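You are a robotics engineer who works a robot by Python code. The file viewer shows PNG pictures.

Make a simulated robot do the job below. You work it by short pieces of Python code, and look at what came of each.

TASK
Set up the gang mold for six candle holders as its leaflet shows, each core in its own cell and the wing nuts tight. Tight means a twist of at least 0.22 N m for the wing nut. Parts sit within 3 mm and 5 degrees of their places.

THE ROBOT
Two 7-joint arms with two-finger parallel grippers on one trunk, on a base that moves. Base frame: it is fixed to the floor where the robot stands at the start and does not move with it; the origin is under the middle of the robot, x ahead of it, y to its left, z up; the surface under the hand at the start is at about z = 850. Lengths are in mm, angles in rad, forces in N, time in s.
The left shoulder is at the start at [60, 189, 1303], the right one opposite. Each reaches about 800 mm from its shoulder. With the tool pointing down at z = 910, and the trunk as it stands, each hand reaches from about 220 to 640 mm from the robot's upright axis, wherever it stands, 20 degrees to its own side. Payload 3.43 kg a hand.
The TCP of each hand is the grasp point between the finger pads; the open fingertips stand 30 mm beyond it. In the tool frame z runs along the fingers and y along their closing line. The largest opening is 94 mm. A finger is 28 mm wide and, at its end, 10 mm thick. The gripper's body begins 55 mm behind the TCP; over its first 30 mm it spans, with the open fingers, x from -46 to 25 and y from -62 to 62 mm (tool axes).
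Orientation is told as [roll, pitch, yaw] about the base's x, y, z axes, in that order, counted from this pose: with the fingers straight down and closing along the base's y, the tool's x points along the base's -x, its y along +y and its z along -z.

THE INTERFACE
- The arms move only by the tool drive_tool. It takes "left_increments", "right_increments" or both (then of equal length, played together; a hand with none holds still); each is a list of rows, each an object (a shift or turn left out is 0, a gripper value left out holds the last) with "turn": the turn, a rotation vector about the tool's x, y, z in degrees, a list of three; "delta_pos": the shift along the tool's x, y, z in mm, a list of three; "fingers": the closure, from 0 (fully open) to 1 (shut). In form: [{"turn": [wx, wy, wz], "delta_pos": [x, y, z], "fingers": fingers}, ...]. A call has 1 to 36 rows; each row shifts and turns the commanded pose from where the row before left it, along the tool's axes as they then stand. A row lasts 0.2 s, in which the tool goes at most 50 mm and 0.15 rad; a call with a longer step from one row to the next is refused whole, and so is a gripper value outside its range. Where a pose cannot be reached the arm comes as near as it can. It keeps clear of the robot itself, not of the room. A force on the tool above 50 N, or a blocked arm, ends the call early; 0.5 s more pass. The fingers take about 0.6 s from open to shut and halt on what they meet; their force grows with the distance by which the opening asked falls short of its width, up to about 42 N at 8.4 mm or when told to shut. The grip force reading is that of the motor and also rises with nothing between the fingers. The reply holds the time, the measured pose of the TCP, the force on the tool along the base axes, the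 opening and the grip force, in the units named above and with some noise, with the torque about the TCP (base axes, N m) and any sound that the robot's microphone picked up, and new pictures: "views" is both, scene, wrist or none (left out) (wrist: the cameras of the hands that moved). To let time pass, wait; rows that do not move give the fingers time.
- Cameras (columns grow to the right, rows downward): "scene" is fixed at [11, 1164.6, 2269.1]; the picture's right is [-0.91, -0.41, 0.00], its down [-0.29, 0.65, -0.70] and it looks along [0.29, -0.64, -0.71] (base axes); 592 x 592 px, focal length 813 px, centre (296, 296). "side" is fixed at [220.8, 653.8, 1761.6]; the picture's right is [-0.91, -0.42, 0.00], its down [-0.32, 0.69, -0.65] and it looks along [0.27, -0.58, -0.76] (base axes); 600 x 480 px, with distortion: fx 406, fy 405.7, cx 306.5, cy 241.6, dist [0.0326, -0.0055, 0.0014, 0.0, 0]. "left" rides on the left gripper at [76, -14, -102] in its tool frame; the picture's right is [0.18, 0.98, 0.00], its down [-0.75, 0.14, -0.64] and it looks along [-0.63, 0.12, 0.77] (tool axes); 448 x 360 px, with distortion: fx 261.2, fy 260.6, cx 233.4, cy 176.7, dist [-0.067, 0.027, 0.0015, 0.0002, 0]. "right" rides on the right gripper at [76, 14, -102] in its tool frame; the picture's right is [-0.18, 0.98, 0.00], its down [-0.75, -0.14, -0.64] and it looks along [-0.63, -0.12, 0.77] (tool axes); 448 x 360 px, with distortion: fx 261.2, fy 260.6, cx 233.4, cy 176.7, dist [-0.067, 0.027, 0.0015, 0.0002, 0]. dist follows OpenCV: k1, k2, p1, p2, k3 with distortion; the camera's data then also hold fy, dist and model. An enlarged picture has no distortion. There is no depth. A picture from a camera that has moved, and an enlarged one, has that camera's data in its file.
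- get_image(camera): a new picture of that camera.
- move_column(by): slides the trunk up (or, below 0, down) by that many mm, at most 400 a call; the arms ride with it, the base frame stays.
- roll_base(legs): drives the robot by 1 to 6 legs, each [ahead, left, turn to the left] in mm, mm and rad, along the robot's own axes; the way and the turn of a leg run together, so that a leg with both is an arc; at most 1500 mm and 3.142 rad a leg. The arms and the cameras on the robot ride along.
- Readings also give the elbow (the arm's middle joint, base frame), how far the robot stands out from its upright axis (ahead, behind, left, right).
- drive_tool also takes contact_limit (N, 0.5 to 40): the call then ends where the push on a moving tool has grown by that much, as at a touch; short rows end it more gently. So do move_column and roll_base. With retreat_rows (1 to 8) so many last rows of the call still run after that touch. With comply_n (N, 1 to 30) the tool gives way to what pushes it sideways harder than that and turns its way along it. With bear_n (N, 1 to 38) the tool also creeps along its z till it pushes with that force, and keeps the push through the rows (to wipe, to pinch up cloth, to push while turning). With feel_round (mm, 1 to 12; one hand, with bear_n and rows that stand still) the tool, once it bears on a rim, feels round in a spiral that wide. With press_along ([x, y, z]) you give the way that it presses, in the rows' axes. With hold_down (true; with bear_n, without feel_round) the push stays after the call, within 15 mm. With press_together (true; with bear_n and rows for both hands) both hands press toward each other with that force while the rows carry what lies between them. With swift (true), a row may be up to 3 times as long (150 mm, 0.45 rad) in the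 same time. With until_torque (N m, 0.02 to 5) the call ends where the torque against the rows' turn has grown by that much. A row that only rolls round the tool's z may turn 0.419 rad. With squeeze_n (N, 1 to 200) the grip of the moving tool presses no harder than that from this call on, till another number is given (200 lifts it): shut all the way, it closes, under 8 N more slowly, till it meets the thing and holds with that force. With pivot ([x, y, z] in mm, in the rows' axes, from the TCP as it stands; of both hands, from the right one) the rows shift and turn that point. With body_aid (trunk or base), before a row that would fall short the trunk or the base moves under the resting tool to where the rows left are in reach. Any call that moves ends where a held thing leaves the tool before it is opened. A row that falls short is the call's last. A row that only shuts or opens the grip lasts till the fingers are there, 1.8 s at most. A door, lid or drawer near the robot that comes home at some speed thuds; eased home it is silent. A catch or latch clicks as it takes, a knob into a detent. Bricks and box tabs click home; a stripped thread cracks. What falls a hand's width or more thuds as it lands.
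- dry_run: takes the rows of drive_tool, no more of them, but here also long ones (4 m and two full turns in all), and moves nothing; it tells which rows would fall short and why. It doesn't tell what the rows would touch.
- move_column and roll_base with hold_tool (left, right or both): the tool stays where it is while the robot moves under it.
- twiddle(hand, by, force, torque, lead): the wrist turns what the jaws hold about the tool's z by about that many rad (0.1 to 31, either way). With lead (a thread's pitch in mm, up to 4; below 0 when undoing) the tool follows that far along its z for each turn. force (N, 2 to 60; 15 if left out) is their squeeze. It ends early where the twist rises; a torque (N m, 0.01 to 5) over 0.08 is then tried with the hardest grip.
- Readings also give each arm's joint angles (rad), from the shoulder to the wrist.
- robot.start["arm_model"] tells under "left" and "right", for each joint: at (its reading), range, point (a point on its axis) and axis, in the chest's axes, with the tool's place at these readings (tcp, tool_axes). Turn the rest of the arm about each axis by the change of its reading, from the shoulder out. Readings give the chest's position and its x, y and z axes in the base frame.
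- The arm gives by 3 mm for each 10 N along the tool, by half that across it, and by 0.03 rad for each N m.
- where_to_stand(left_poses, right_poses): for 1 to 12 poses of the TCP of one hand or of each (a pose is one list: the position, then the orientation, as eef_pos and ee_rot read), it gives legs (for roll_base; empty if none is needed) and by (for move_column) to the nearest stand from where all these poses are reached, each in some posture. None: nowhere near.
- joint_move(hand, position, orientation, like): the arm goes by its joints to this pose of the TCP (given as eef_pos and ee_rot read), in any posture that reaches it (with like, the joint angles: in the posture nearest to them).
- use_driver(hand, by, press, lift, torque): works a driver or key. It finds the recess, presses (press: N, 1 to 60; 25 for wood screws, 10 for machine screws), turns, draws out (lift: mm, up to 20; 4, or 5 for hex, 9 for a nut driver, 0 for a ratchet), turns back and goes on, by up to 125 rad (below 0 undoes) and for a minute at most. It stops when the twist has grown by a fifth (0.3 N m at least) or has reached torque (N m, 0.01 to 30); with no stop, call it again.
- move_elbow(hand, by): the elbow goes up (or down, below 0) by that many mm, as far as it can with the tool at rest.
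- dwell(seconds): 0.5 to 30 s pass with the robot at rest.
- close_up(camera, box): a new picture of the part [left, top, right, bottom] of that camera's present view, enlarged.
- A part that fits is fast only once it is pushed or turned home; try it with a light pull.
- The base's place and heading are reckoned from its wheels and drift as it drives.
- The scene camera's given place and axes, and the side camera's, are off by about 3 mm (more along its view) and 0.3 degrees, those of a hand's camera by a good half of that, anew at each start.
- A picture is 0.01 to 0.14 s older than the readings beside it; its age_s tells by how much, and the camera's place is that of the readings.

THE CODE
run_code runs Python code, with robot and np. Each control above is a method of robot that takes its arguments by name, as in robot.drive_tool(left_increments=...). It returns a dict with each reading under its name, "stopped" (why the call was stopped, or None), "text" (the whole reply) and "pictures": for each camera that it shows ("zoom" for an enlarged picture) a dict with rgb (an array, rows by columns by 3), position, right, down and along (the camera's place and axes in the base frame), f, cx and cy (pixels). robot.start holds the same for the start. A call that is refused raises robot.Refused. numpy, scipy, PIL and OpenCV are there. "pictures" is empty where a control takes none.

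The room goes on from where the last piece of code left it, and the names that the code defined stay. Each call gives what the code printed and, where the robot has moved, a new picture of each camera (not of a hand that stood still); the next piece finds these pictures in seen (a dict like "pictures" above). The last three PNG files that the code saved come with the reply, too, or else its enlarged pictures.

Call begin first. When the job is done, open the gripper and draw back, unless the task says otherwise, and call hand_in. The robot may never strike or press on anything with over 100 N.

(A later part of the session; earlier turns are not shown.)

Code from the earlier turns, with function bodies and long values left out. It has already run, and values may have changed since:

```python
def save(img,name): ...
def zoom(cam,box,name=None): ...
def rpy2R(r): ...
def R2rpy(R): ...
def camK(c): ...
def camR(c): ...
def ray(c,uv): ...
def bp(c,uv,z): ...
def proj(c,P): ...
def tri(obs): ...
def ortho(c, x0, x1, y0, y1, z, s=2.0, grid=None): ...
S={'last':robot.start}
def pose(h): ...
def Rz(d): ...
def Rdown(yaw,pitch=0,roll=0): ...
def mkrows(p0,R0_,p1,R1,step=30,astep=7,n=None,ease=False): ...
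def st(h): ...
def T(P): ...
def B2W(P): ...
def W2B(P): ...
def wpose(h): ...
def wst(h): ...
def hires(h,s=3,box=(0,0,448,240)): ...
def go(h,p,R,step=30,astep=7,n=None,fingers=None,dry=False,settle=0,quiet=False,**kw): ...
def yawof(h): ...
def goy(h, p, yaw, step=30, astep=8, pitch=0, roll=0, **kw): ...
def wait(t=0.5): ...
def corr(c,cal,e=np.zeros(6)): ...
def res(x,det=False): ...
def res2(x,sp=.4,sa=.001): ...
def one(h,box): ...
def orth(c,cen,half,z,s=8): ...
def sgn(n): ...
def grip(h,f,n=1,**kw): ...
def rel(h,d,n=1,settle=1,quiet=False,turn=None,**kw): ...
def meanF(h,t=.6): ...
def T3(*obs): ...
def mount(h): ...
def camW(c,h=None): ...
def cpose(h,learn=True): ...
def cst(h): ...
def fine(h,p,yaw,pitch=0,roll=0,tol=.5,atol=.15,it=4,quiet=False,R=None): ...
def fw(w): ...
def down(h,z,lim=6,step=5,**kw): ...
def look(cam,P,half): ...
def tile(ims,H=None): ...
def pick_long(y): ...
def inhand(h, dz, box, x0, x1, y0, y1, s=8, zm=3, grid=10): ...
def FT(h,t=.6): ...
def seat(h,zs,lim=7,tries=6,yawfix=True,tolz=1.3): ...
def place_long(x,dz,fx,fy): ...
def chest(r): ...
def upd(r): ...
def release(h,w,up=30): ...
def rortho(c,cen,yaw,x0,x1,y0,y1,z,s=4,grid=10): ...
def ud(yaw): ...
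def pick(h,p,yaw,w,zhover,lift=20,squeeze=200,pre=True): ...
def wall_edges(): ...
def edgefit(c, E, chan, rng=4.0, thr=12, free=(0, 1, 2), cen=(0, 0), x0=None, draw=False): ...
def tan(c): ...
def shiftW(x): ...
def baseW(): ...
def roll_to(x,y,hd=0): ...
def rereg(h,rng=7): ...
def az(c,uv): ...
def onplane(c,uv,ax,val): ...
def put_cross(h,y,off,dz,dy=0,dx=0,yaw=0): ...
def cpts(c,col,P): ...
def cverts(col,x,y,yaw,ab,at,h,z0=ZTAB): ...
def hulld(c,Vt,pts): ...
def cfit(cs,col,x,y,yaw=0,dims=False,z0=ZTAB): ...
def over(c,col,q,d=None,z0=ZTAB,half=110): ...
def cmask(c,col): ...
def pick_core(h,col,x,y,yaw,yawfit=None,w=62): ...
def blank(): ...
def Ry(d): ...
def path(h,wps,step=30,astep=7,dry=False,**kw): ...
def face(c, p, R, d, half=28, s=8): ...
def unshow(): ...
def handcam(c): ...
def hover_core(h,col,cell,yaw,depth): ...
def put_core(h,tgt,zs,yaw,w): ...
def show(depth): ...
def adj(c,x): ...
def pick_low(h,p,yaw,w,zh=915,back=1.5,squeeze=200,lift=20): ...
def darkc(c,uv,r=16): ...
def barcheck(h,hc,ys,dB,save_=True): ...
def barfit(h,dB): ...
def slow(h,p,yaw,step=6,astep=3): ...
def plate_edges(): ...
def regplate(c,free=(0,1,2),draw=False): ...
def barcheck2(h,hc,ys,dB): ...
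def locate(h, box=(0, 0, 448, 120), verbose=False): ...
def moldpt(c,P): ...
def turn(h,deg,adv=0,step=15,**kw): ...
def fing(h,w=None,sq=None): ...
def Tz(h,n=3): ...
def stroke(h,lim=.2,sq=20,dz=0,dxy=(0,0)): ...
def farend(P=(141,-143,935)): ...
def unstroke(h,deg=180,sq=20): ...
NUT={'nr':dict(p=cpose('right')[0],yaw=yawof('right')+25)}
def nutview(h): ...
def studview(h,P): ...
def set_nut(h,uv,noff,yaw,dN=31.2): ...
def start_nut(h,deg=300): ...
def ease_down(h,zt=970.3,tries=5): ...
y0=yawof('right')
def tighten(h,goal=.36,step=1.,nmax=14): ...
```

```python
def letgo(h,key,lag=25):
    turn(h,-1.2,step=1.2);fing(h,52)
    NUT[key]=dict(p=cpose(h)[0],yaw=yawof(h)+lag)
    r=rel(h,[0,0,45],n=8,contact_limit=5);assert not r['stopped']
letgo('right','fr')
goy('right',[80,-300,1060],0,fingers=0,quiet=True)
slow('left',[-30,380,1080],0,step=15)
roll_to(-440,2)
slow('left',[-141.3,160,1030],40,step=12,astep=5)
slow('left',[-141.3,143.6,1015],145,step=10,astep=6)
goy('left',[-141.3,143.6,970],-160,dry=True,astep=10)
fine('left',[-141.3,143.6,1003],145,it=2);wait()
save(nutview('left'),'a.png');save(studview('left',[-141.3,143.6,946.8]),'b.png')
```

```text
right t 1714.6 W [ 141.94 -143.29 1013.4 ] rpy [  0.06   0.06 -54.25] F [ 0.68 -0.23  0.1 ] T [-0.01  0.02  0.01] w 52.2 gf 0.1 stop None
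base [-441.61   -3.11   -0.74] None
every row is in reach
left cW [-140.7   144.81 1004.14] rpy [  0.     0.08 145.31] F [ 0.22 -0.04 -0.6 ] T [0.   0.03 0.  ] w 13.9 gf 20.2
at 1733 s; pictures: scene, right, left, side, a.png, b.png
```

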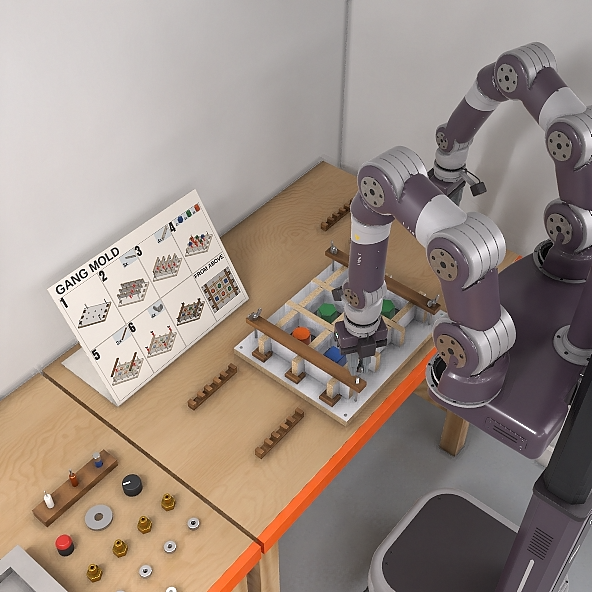

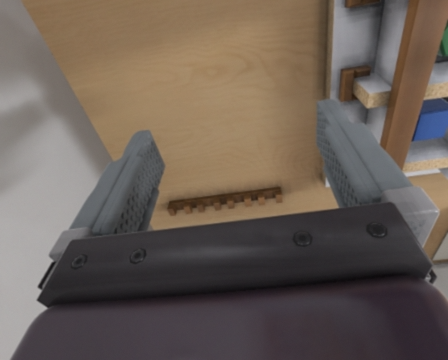

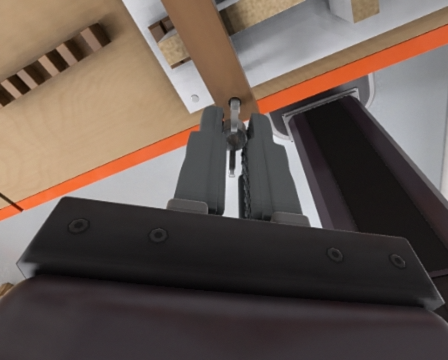

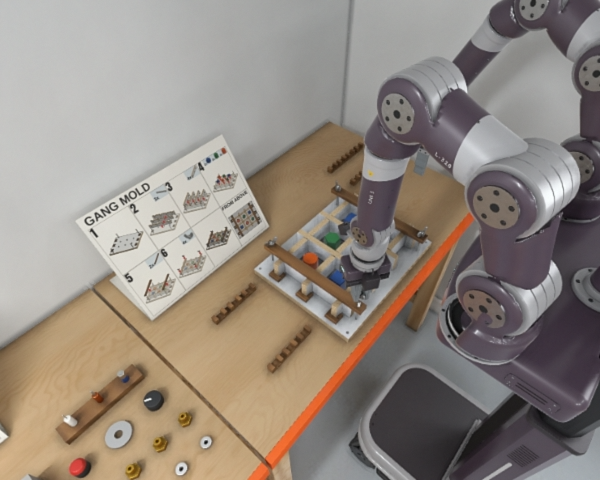

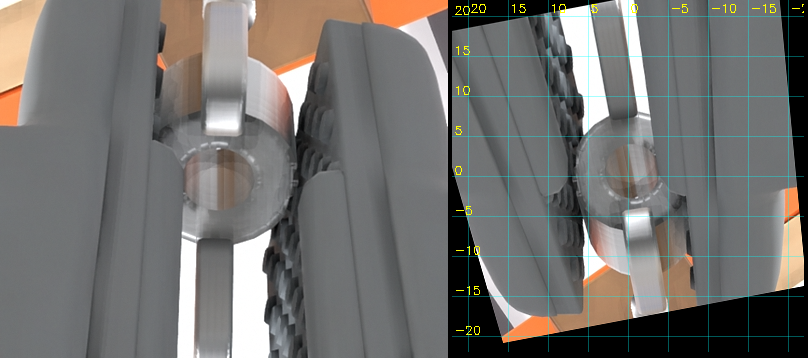

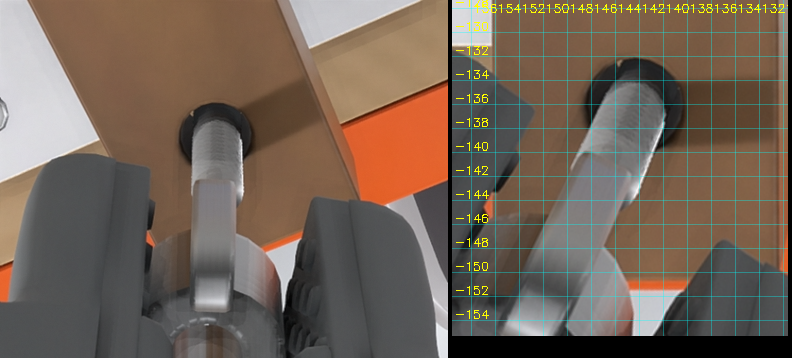

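```python
rel('left',[0,0,14],n=3,settle=2,quiet=True);wait()
save(studview('left',[-141.3,143.6,946.8]),'b.png')
```

```text
at 1735 s; pictures: scene, left, side, b.png
```

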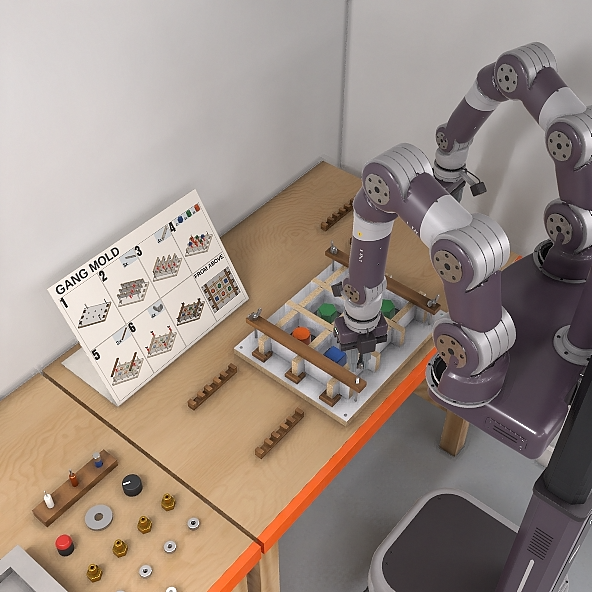

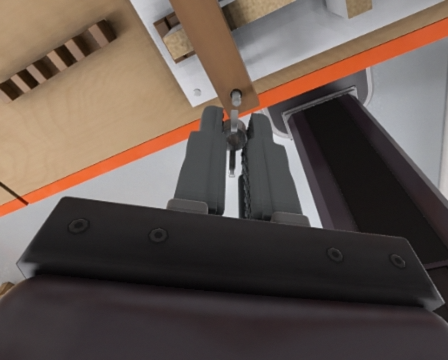

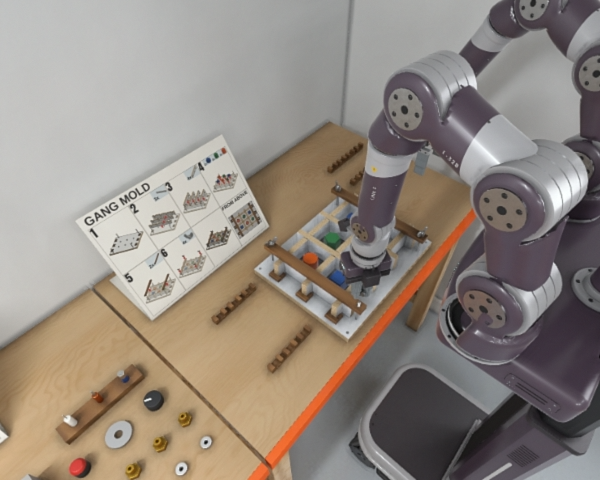

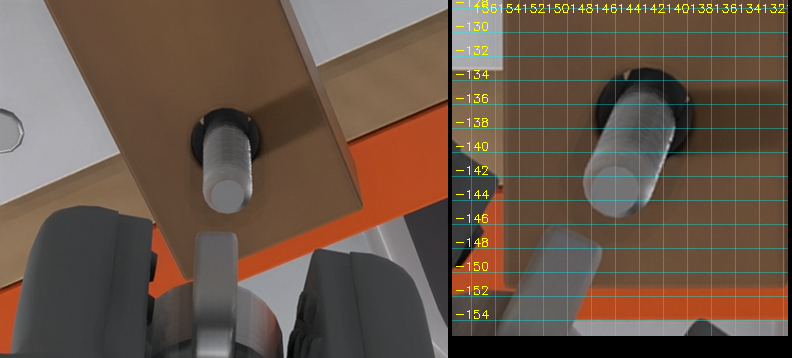

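```python
tip=set_nut('left',(227,195),(.7,-.4),145)
z=cpose('left')[0][2]
if 970.5<z<977.5: print(ease_down('left'))
save(nutview('left'),'a.png')
```

```text
locate [-142.07  145.25 1015.16] [[-140.64  144.54 1015.16]] 0 (36, 18)
tip [-143.08  144.    946.8 ] move [ -0.67  -1.98 -33.16]
left over [-0.55  1.16  0.  ]
left over [-0.93  0.5   0.  ]
left over [ 0.62 -1.16  0.  ]
stopped in row 33 (left hand): the force on the tool changed by as much as was asked; the commanded pose now lies on the row's line, as far along as the tool got
left cW [-142.61  142.58  969.58] rpy [  0.1   -0.01 145.29] F [-2.86  1.41  1.6 ] T [ 0.1   0.05 -0.02] w 13.8 gf 19.5
[-2.89  1.08  2.13] [ 0.03  0.08 -0.02]
at 1748 s; pictures: scene, left, side, a.png
```

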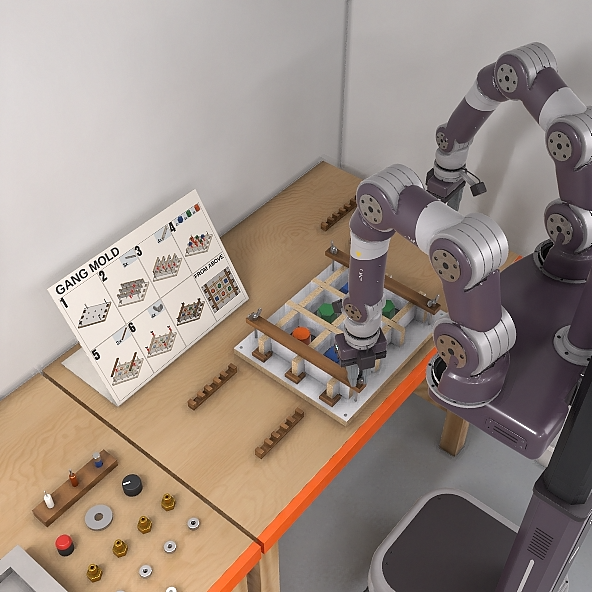

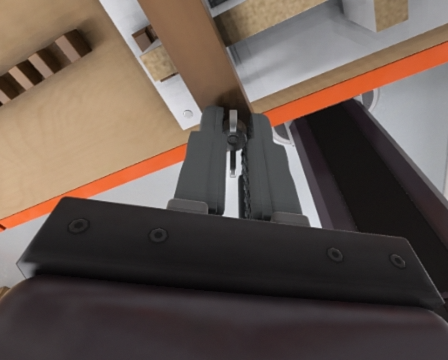

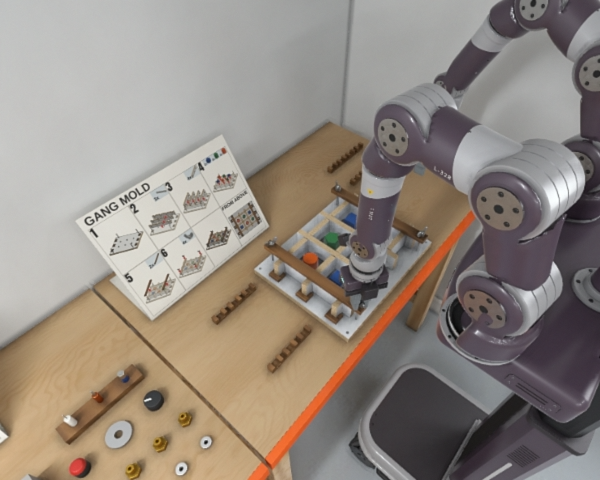

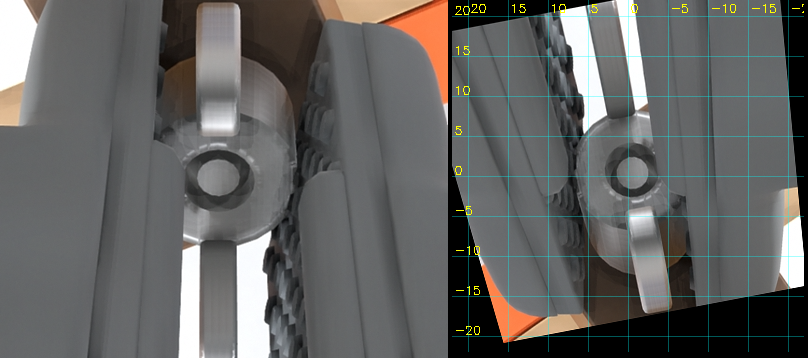

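```python
cst('left');print(FT('left'))
save(nutview('left'),'a.png')
```

```text
left cW [-142.6   142.63  969.57] rpy [  0.1   -0.01 145.27] F [-2.71  1.24  1.8 ] T [ 0.03  0.08 -0.05] w 13.8 gf 19.7
(array([-2.5 ,  1.39,  2.1 ]), array([ 0.04,  0.05, -0.02]))
at 1749 s; pictures: scene, side, a.png
```

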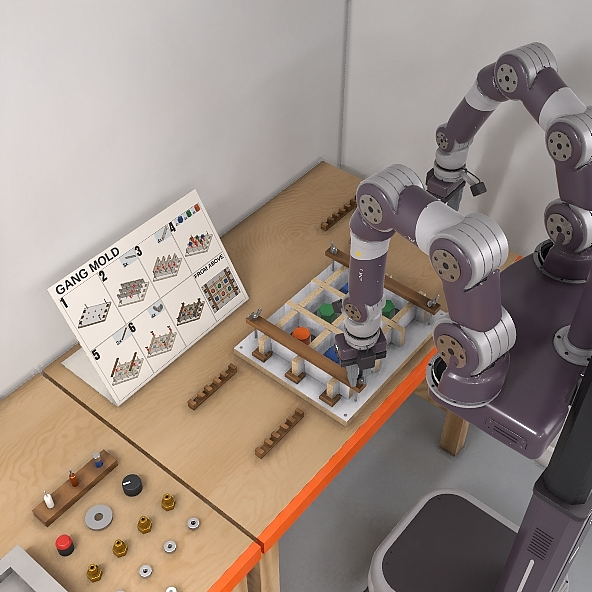

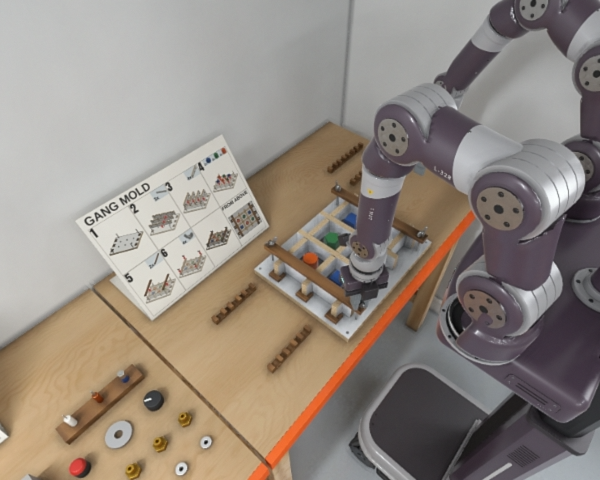

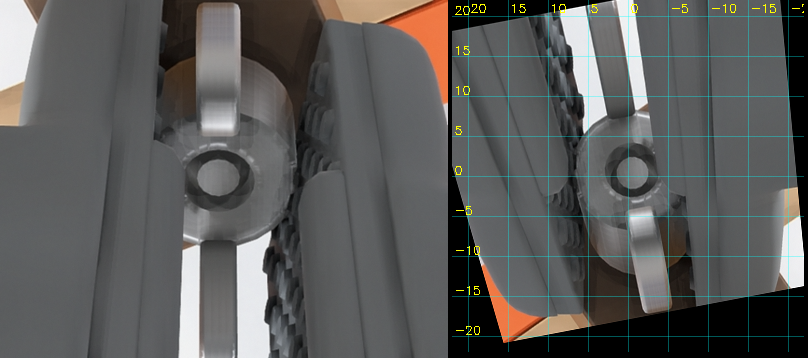

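```python
h='left'
rel(h,[-.4,.2,0],quiet=True)
F=start_nut(h)
save(nutview(h),'a.png')
```

```text
left cW [-141.98  143.08  966.54] rpy [   0.31   -0.03 -154.13] F [ 1.2   0.94 -1.3 ] T [ 0.06  0.01 -0.03] w 13.7 gf 17.4
start -0.035 [ 2.23  0.6  -0.57]
at 1759 s; pictures: scene, left, side, a.png
```

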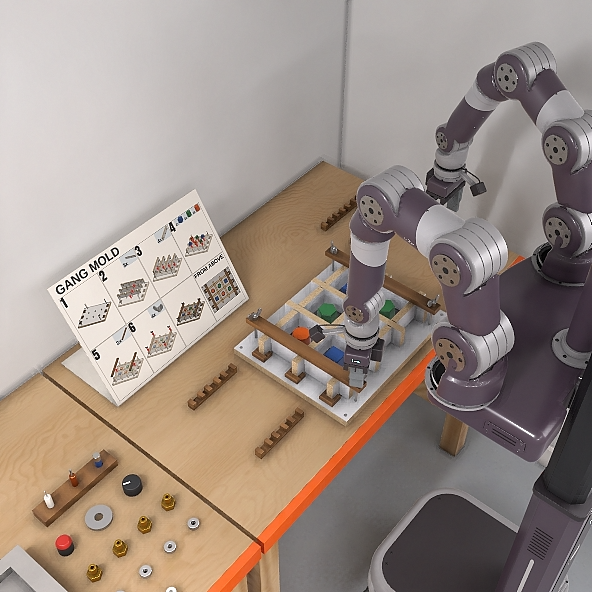

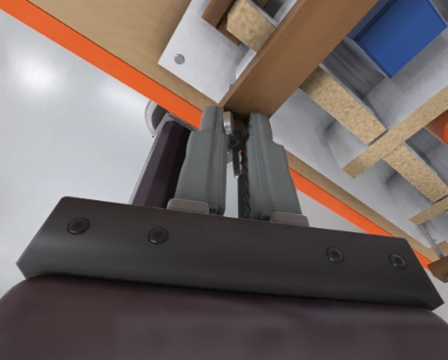

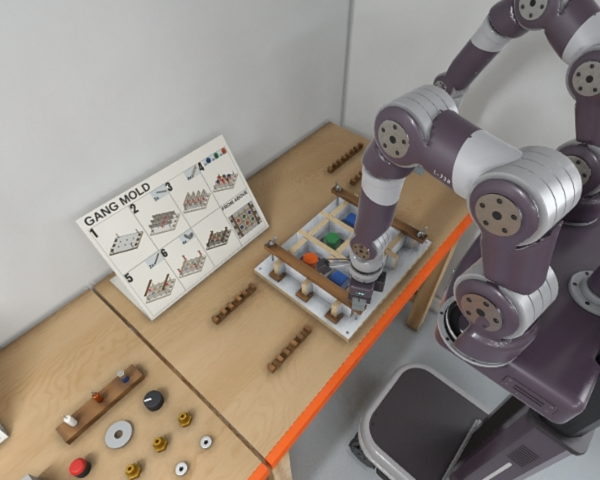

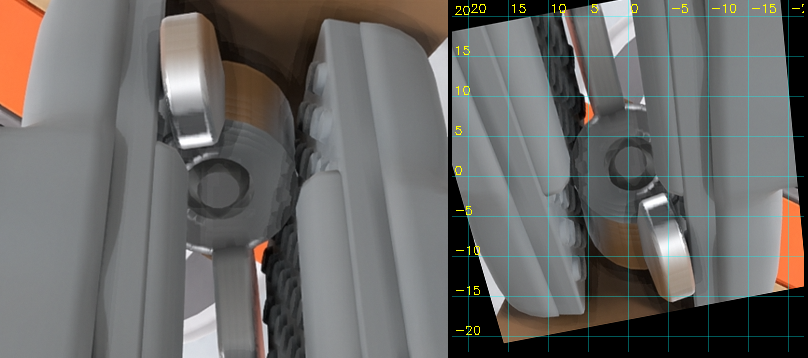

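```python
for i in range(3):
    r,F=stroke('left',lim=.17,dz=1.5 if i==0 else 0,dxy=np.clip(F[:2]*.08,-.6,.6))
    if r['stopped']: break
cst(h)
save(nutview(h),'a.png')
```

```text
turned 179.7 Tz 0.0 F [ 0.93  0.86 -0.05] w 13.4 13.4 gf 17.7 z 968.6
turned 180.1 Tz 0.025 F [-0.4   0.35  0.01] w 13.4 13.4 gf 17.8 z 968.2
turned 179.6 Tz 0.01 F [-2.57 -1.05  0.23] w 13.4 13.4 gf 18.0 z 969.0
left cW [-142.28  142.87  967.88] rpy [  -0.1    -0.29 -154.23] F [-2.22 -0.6   0.7 ] T [0.02 0.01 0.02] w 13.4 gf 18.0
at 1804 s; pictures: scene, side, a.png
```

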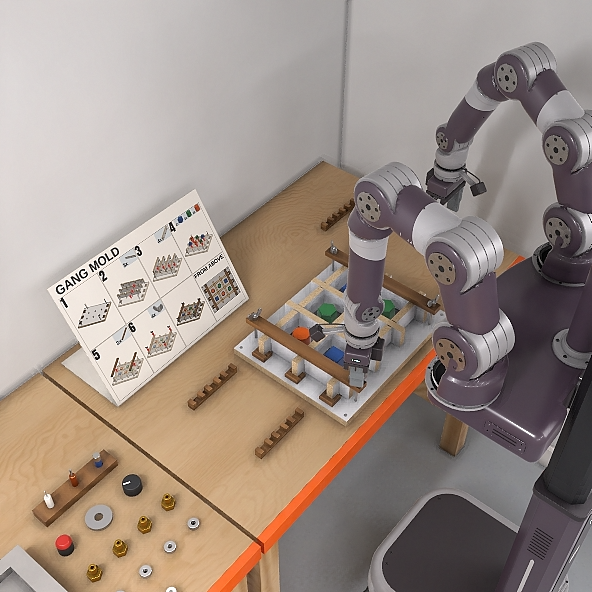

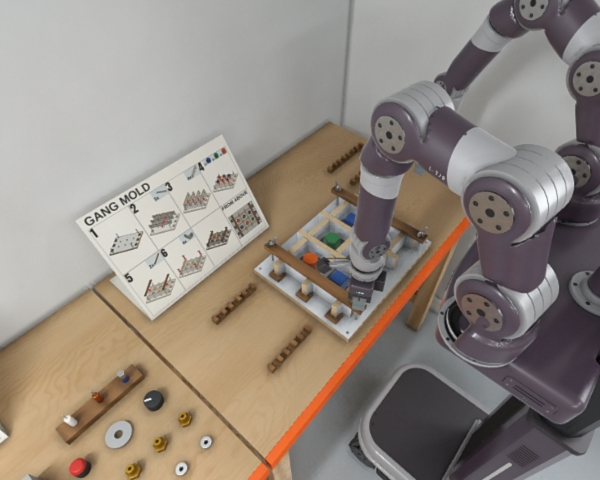

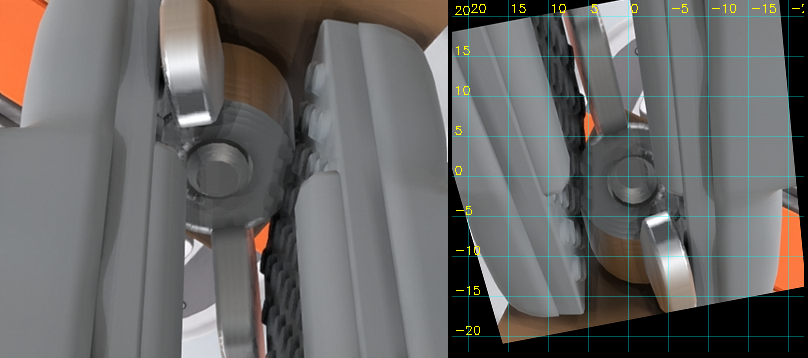

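```python
for i in range(4):
    r,F=stroke('left',lim=.17,dxy=np.clip(F[:2]*.08,-.6,.6))
    if r['stopped']: break
cst(h)
save(nutview(h),'a.png')
```

```text
turned 179.9 Tz 0.0 F [-0.45  0.56 -3.48] w 13.3 13.3 gf 16.8 z 967.5
turned 180.1 Tz 0.04 F [ 0.08 -3.38 -0.06] w 13.4 13.4 gf 17.6 z 968.5
turned 180.3 Tz 0.04 F [ 3.68 -1.63 -0.06] w 13.5 13.5 gf 16.9 z 969.1
>> stopped in row 32 (left hand): the torque grew by the amount asked; the commanded pose is now the measured one []
turned 156.5 Tz -0.02 F [0.96 1.09 0.09] w 13.5 13.5 gf 16.2 z 969.3
left cW [-142.77  143.45  969.33] rpy [  -0.22   -0.19 -131.  ] F [ 1.24  1.16 -0.3 ] T [-0.   -0.03 -0.02] w 13.5 gf 16.2
at 1865 s; pictures: scene, left, side, a.png
```

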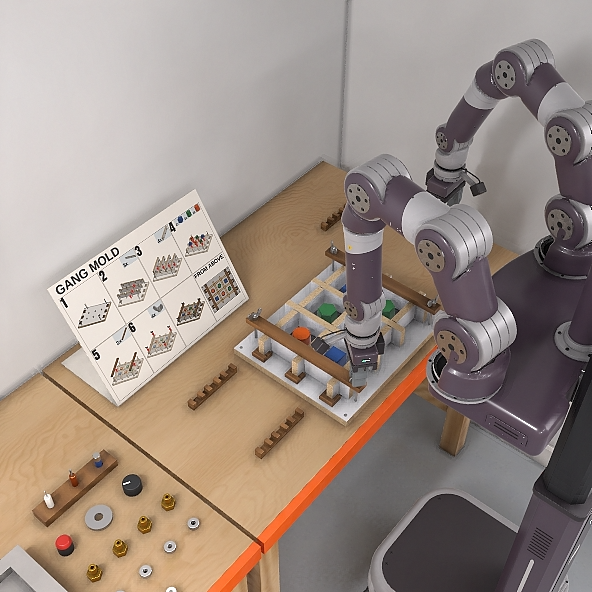

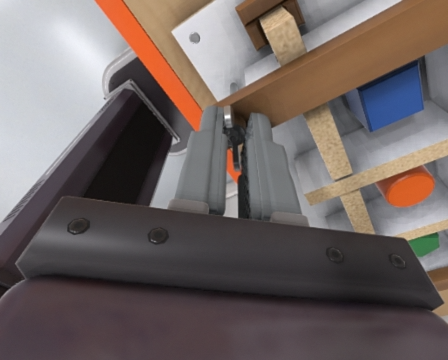

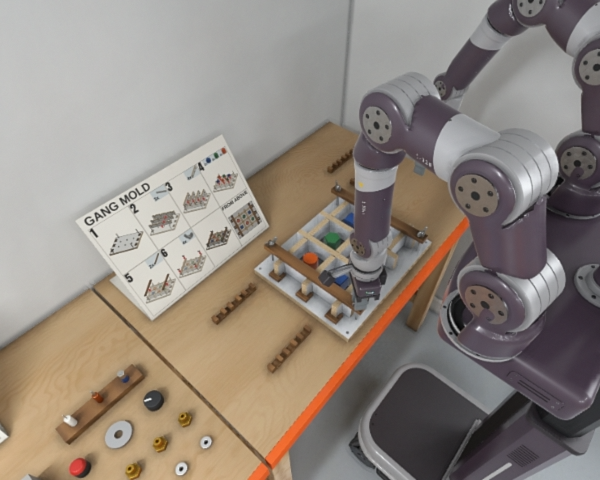

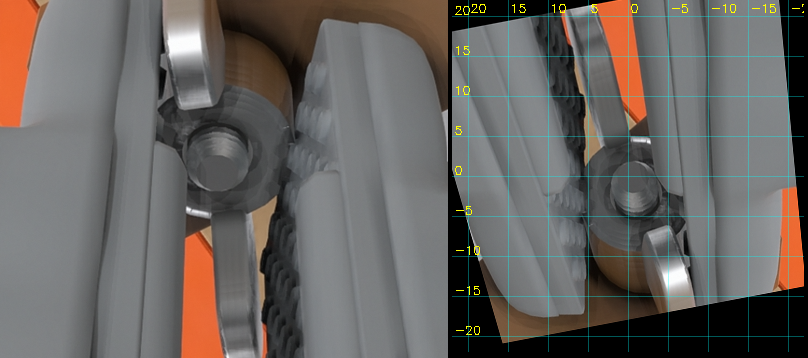

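```python
h='left'
fing(h,52);turn(h,-180,step=20);fing(h,None,25);y0=yawof(h);print(y0,S['last'][h+'_width'])
for i in range(10):
    r=turn(h,15,step=3,until_torque=.3);t,F=Tz(h,2)
    print(round((y0-yawof(h))%360,1),round(t,3),F,S['last'][h+'_width'])
    if r['stopped'] or t>.25: break
save(nutview(h),'a.png')
```

```text
49.22321612060419 13.0
15.1 0.055 [ 1.27  1.12 -0.11] 13.4
30.0 0.1 [ 1.76  1.01 -0.16] 13.4
44.9 0.07 [1.8  1.4  0.01] 13.4
60.0 0.095 [ 1.07  0.49 -0.06] 13.4
74.8 0.155 [-0.06  3.55 -0.07] 13.4
89.7 0.115 [1.71 0.8  1.14] 13.4
105.1 0.125 [1.64 0.79 0.44] 13.4
>> stopped in row 3 (left hand): the torque grew by the amount asked; the commanded pose is now the measured one []
110.7 0.2 [ 1.58  1.15 -0.01] 13.5
at 1896 s; pictures: scene, left, side, a.png
```

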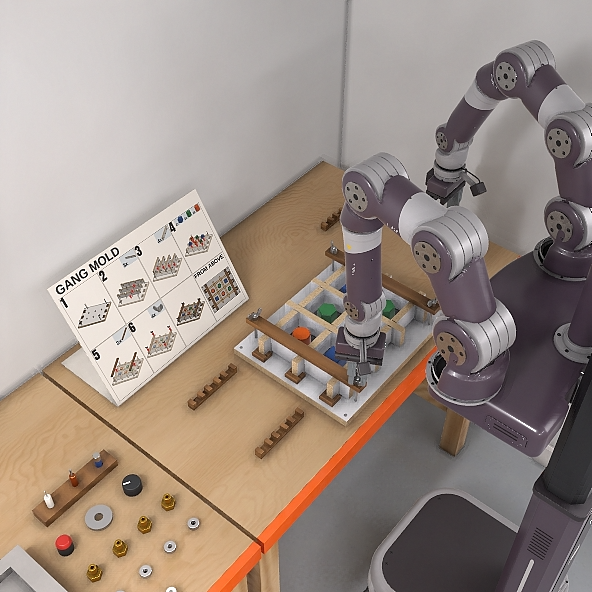

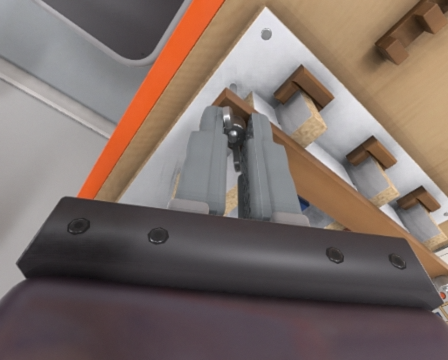

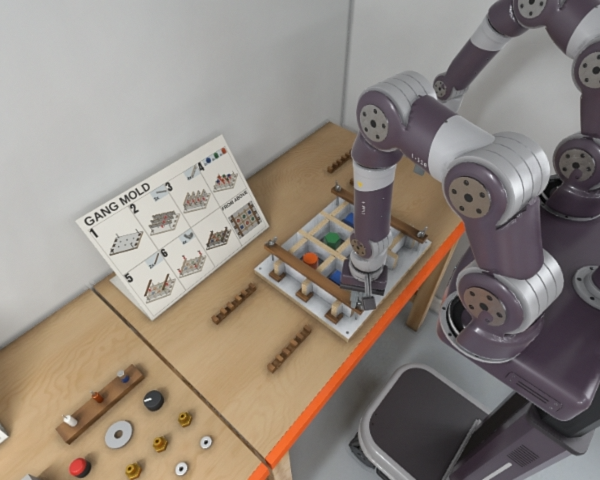

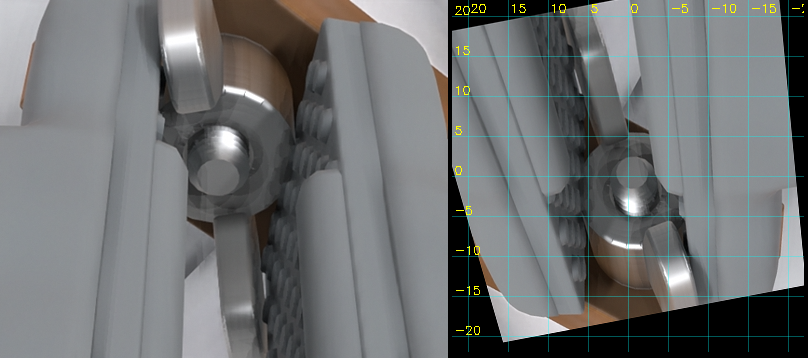

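```python
t=tighten('left',goal=.38,step=.5)
cst('left')
blank()
```

```text
[(0.2, 0.26, 13.5), (0.4, 0.425, 13.5), ('hold', 0.45)] [-1.7  -1.71 -0.  ]
left cW [-141.83  143.4   968.17] rpy [  0.01  -0.01 -61.82] F [-2.27 -0.4  -0.6 ] T [-0.16 -0.07  0.41] w 13.5 gf 24.9
at 1901 s; pictures: scene, side, z.png
```

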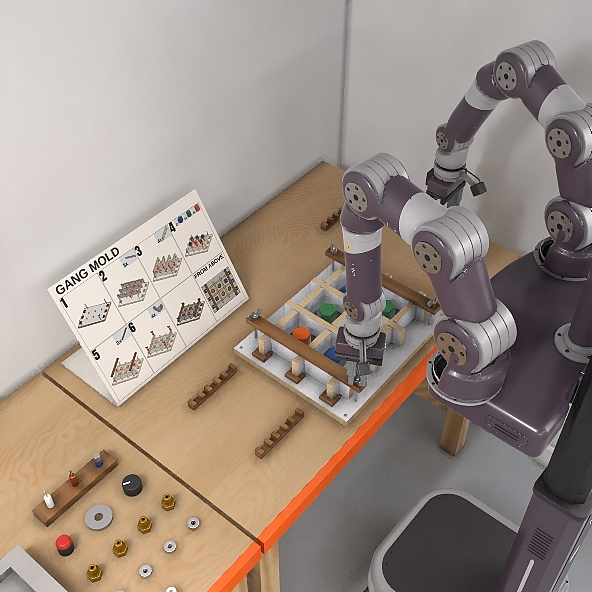

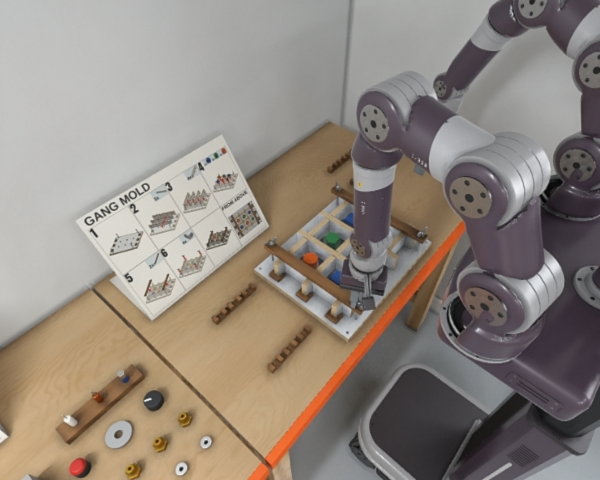

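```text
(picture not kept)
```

```python
letgo('left','nl',lag=13)
cst('left')
goy('left',[-141.8,143.4,1060],-61,quiet=True)
goy('left',[-100,300,1060],0)
cst('right')
print(S['last']['right_joint angles'])
h='right'
goy(h,[-142,-144,1060],0,dry=True)
for y in (62.5,-117.5): goy(h,[-142,-144,1020],y,dry=True)
blank()
```

```text
left t 1905.0 W [-142.92  144.73 1012.4 ] rpy [  0.     0.11 -61.59] F [-0.48 -0.13  0.5 ] T [ 0.01 -0.02 -0.03] w 52.4 gf 0.0 stop None
left cW [-143.14  145.72 1012.96] rpy [  0.04   0.22 -61.75] F [-0.48 -0.13  0.5 ] T [ 0.01 -0.02 -0.03] w 52.4 gf 0.0
left t 1908.4 W [-101.62  301.07 1060.8 ] rpy [ 0.   -0.11  0.29] F [ 0.42  1.15 -1.1 ] T [ 0.   -0.01 -0.01] w 52.4 gf 0.1 stop None
right cW [ -47.69 -304.3  1058.93] rpy [0.07 0.07 0.29] F [-0.4   0.72  0.6 ] T [0.01 0.   0.02] w 94.3 gf 0.1
[0.307, 0.368, 0.682, 1.665, 0.002, 0.426, -0.326]
every row is in reach
every row is in reach
every row is in reach
at 1908 s; pictures: scene, left, side, z.png
```

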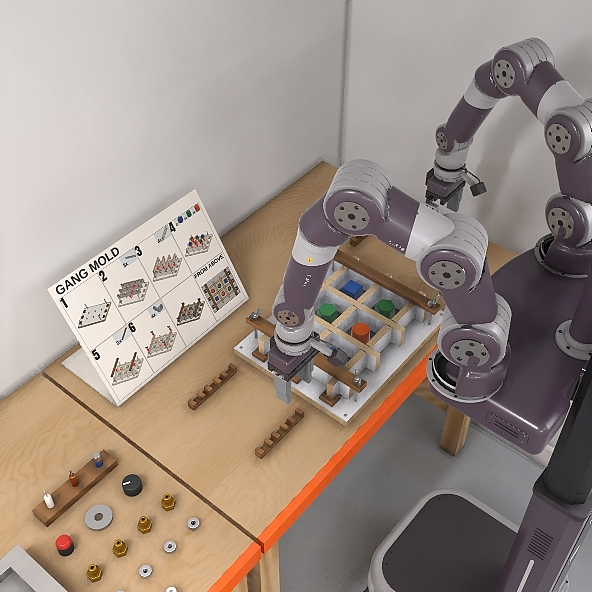

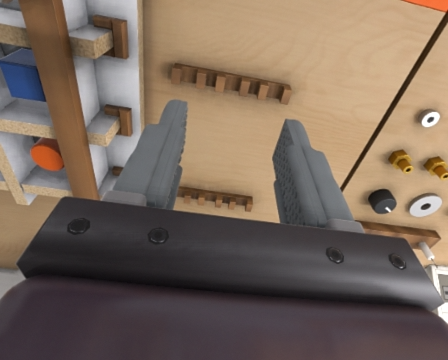

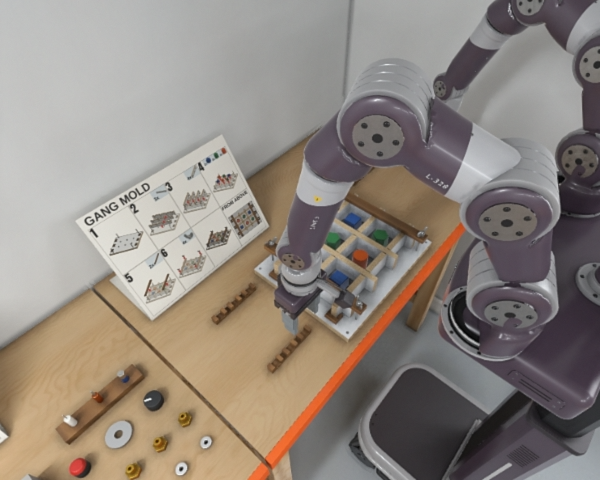

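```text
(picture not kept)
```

```python
h='right'
goy(h,[-142,-144,1060],80,fingers=fw(52),quiet=True)
slow(h,[-142,-144,1000],80)
fine(h,[-142,-144,1000],80)
c=look(h,[-142,-144,945],45)
save(tile([c['rgb'],ortho(c,-167,-117,-169,-119,946.8,8,5)]),'a.png')
```

```text
right cW [-142.24 -144.46  999.64] rpy [ 0.09 -0.03 80.11] F [-0.32  0.02  0.4 ] T [0.02 0.01 0.01] w 51.7 gf 0.1
at 1917 s; pictures: scene, right, side, a.png
```

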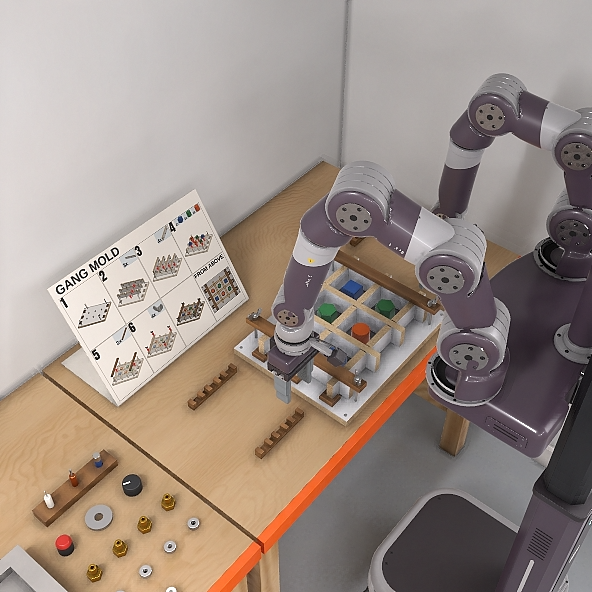

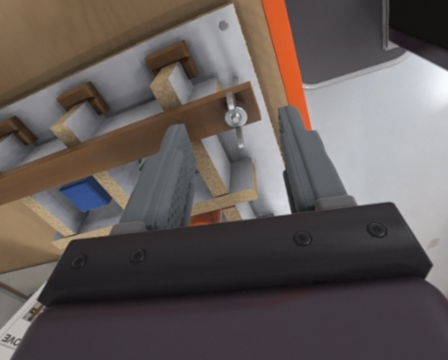

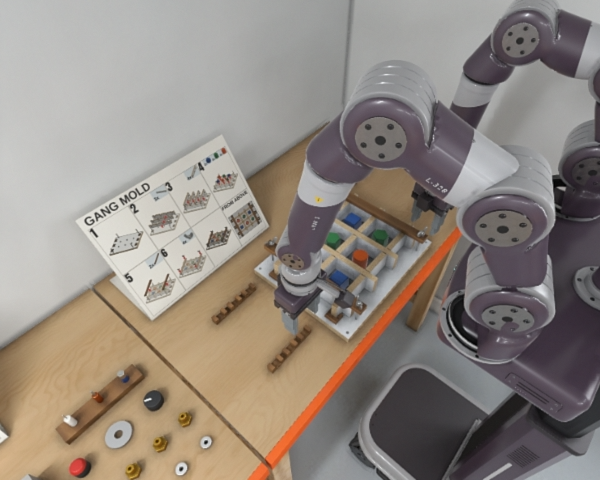

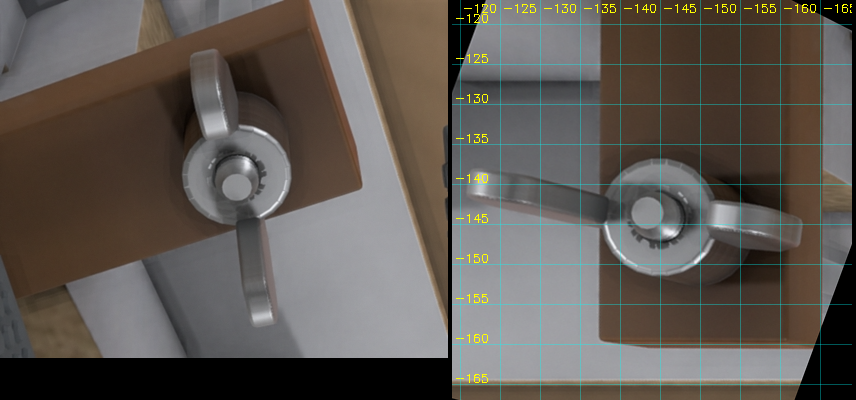

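```python
h='right'
fine(h,[-143.2,-143.8,1000],80,quiet=True)
r=down(h,968.8,lim=4,step=3);assert not r['stopped']
fine(h,[-143.2,-143.8,968.6],80)
fing(h,None,20);cst(h);print(FT(h))
y0=yawof(h)
r=turn(h,180,step=5.2,until_torque=.17);t,F=Tz(h,2);print(round((y0-yawof(h))%360,1),t,F,S['last'][h+'_width'])
save(nutview(h),'a.png')
```

```text
right cW [-142.26 -143.94  968.7 ] rpy [ 0.02 -0.14 80.13] F [-0.41 -0.42 -0.4 ] T [0.   0.02 0.01] w 51.7 gf 0.1
right cW [-142.19 -144.34  969.54] rpy [-0.01 -0.23 80.1 ] F [-0.5   0.69  0.5 ] T [0.01 0.01 0.03] w 13.8 gf 20.3
(array([-0.98,  0.36,  0.14]), array([0.02, 0.02, 0.02]))
>> stopped in row 32 (right hand): the torque grew by the amount asked; the commanded pose is now the measured one []
154.7 -0.065 [1.33 1.98 1.92] 13.4
at 1938 s; pictures: scene, right, side, a.png
```

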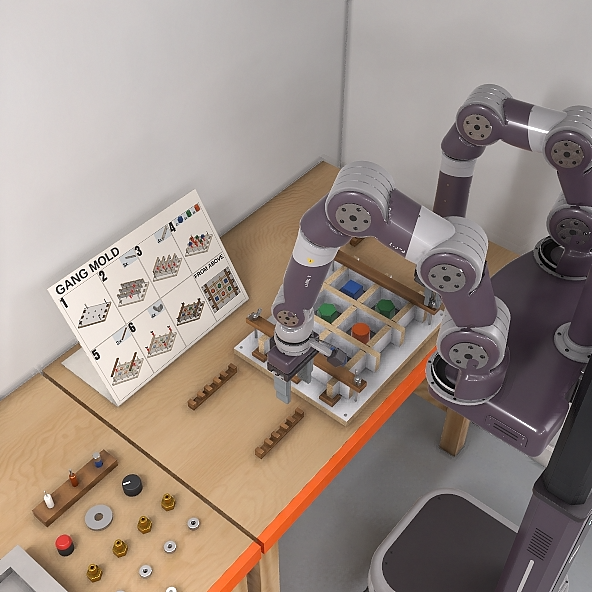

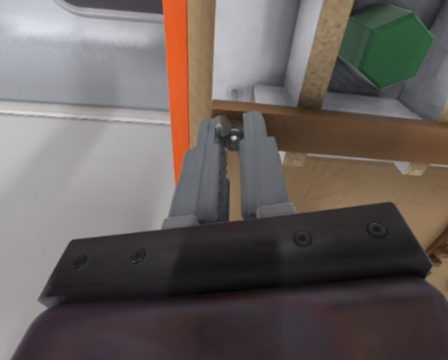

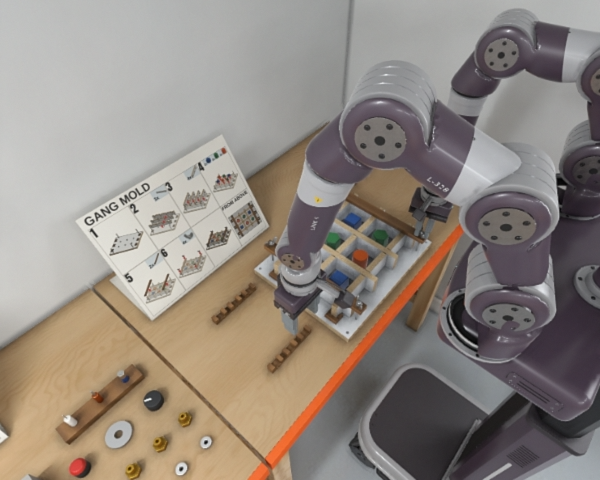

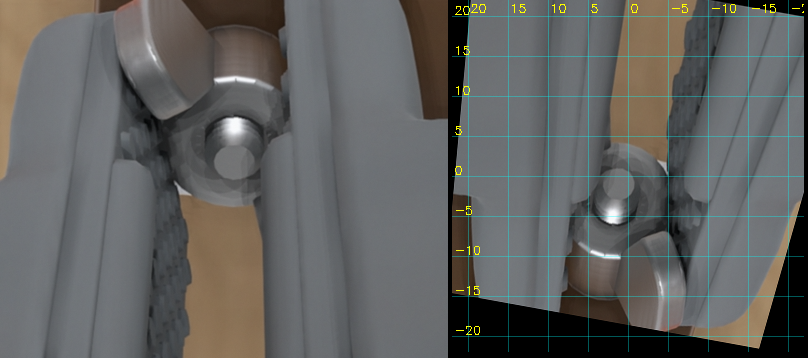

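```python
h='right'
fing(h,52);turn(h,-180,step=20);fing(h,None,25);y0=yawof(h);print(y0,S['last'][h+'_width'])
for i in range(13):
    r=turn(h,15,step=3,until_torque=.3);t,F=Tz(h,2)
    print(round((y0-yawof(h))%360,1),round(t,3),F,S['last'][h+'_width'])
    if r['stopped'] or t>.25: break
save(nutview(h),'a.png')
```

```text
105.5449673819641 13.5
14.9 0.06 [ 3.31 -0.44  1.73] 13.5
29.8 0.09 [ 3.6  -0.47  2.01] 13.5
44.7 0.09 [4.12 0.08 0.12] 13.5
59.8 0.11 [ 3.19 -0.18  2.05] 13.6
>> stopped in row 3 (right hand): the torque grew by the amount asked; the commanded pose is now the measured one []
63.7 0.245 [-0.9   0.06 -0.04] 13.6
at 1958 s; pictures: scene, right, side, a.png
```

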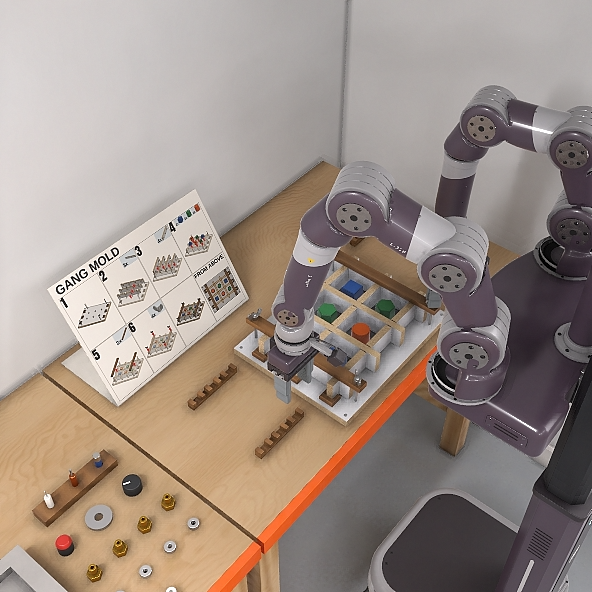

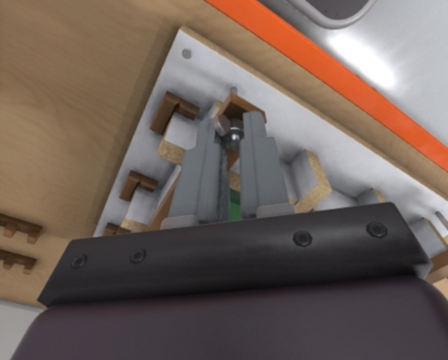

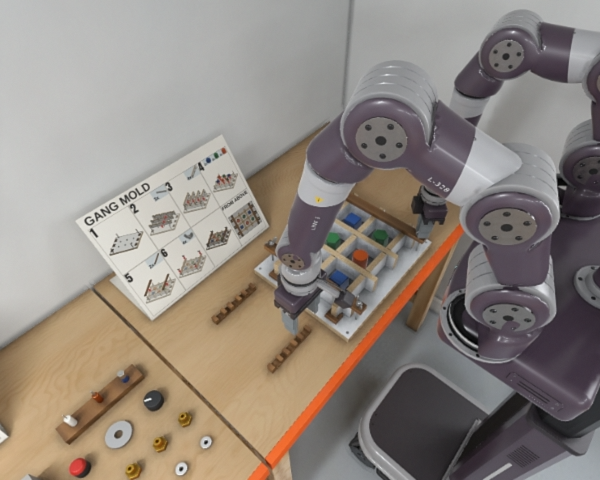

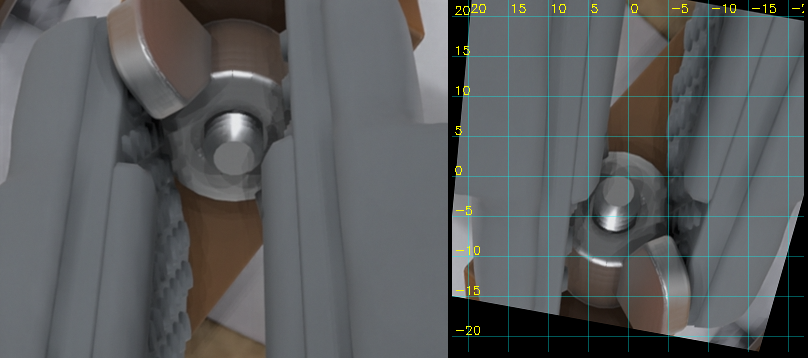

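```python
t=tighten('right',goal=.38,step=.5)
cst('right')
save(nutview('right'),'a.png')
```

```text
[(0.0, 0.28, 13.6), (0.3, 0.46, 13.6), ('hold', 0.432)] [-2.27  0.2  -0.14]
right cW [-141.46 -143.36  971.43] rpy [ 0.39 -0.44 41.53] F [-2.75  0.61 -0.6 ] T [0.06 0.02 0.43] w 13.7 gf 25.6
at 1964 s; pictures: scene, side, a.png
```

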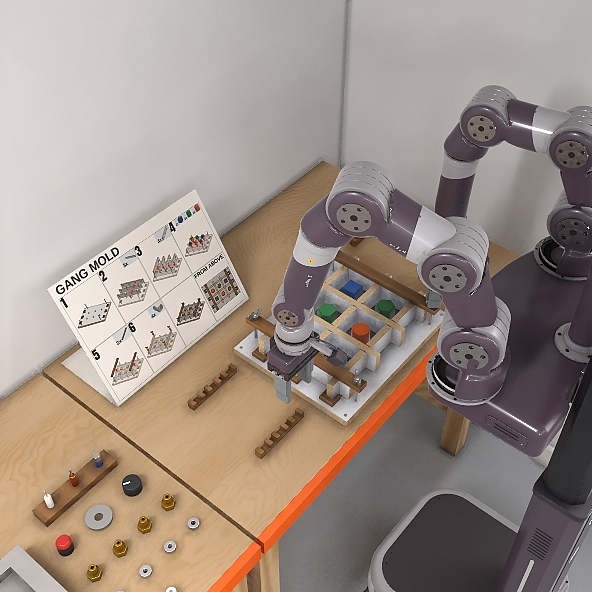

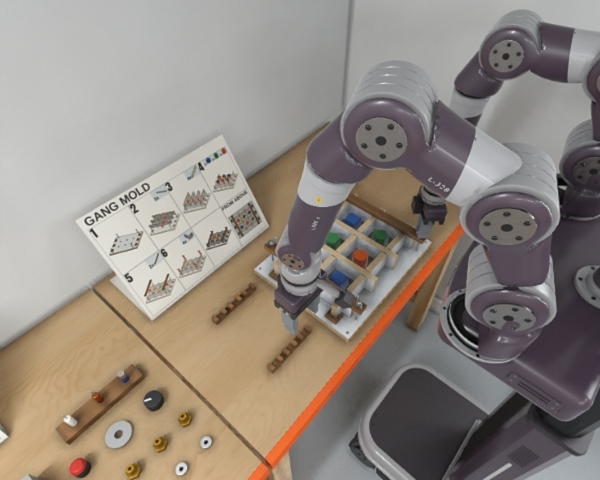

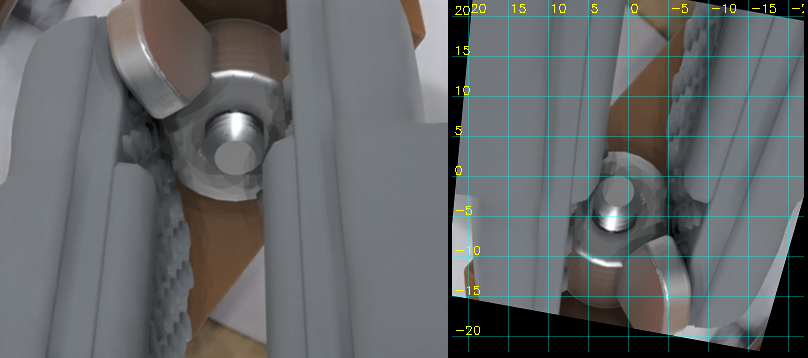

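```python
letgo('right','nr',lag=25)
goy('right',[-142,-144,1060],41,quiet=True)
goy('right',[-100,-300,1060],0)
print(baseW())
print(S['last']['text'])
blank()
```

```text
right t 1967.4 W [-141.84 -144.88 1014.5 ] rpy [ 0.29 -0.4  41.83] F [-0.42 -0.73 -0.3 ] T [-0.01  0.03  0.02] w 52.2 gf 0.0 stop None
right t 1970.3 W [-102.25 -297.84 1059.1 ] rpy [ 0.11  0.11 -0.05] F [-0.22  0.04  0.1 ] T [ 0.01 -0.02  0.02] w 52.2 gf 0.1 stop None
[-441.71   -3.14   -0.74]
t: 1970.3
left_eef_pos: [405.5, 282.9, 1059.8]
left_ee_rot: [0.0, -0.002, -0.257]
left_wrist_force: [0.4, 1.0, 0.0]
left_torque: [-0.03, 0.02, 0.0]
left_width: 52.4
left_grip_force: 0.1
left_joint angles: [0.398, 0.309, 0.658, 1.911, 0.003, 0.262, -0.387]
left_elbow: [298.3, 270.5, 1517.7]
right_eef_pos: [248.1, -294.1, 1059.1]
right_ee_rot: [0.002, 0.002, -0.263]
right_wrist_force: [-0.2, 0.1, 0.1]
right_torque: [0.01, -0.02, 0.02]
right_width: 52.2
right_grip_force: 0.1
right_joint angles: [0.349, 0.578, 0.204, 2.187, 0.007, 0.173, -0.367]
right_elbow: [181.3, -246.4, 1525.1]
right joints allow a turn about the tool's z of: [3.316, -2.618]
trunk travel left (down, up): [-877.0, 113.0]
robot x, y, heading: [-3.4, 78.5, -0.275]
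stands out: [395.0, 257.0, 355.0, 341.0]
chest position: [-4.1, 80.8, 1303.2]
chest axes: [[0.9628, -0.2703, -0.0013], [0.2703, 0.9628, -0.0003], [0.0014, -0.0001, 1.0]]
at 1970 s; pictures: scene, right, side, z.png
```

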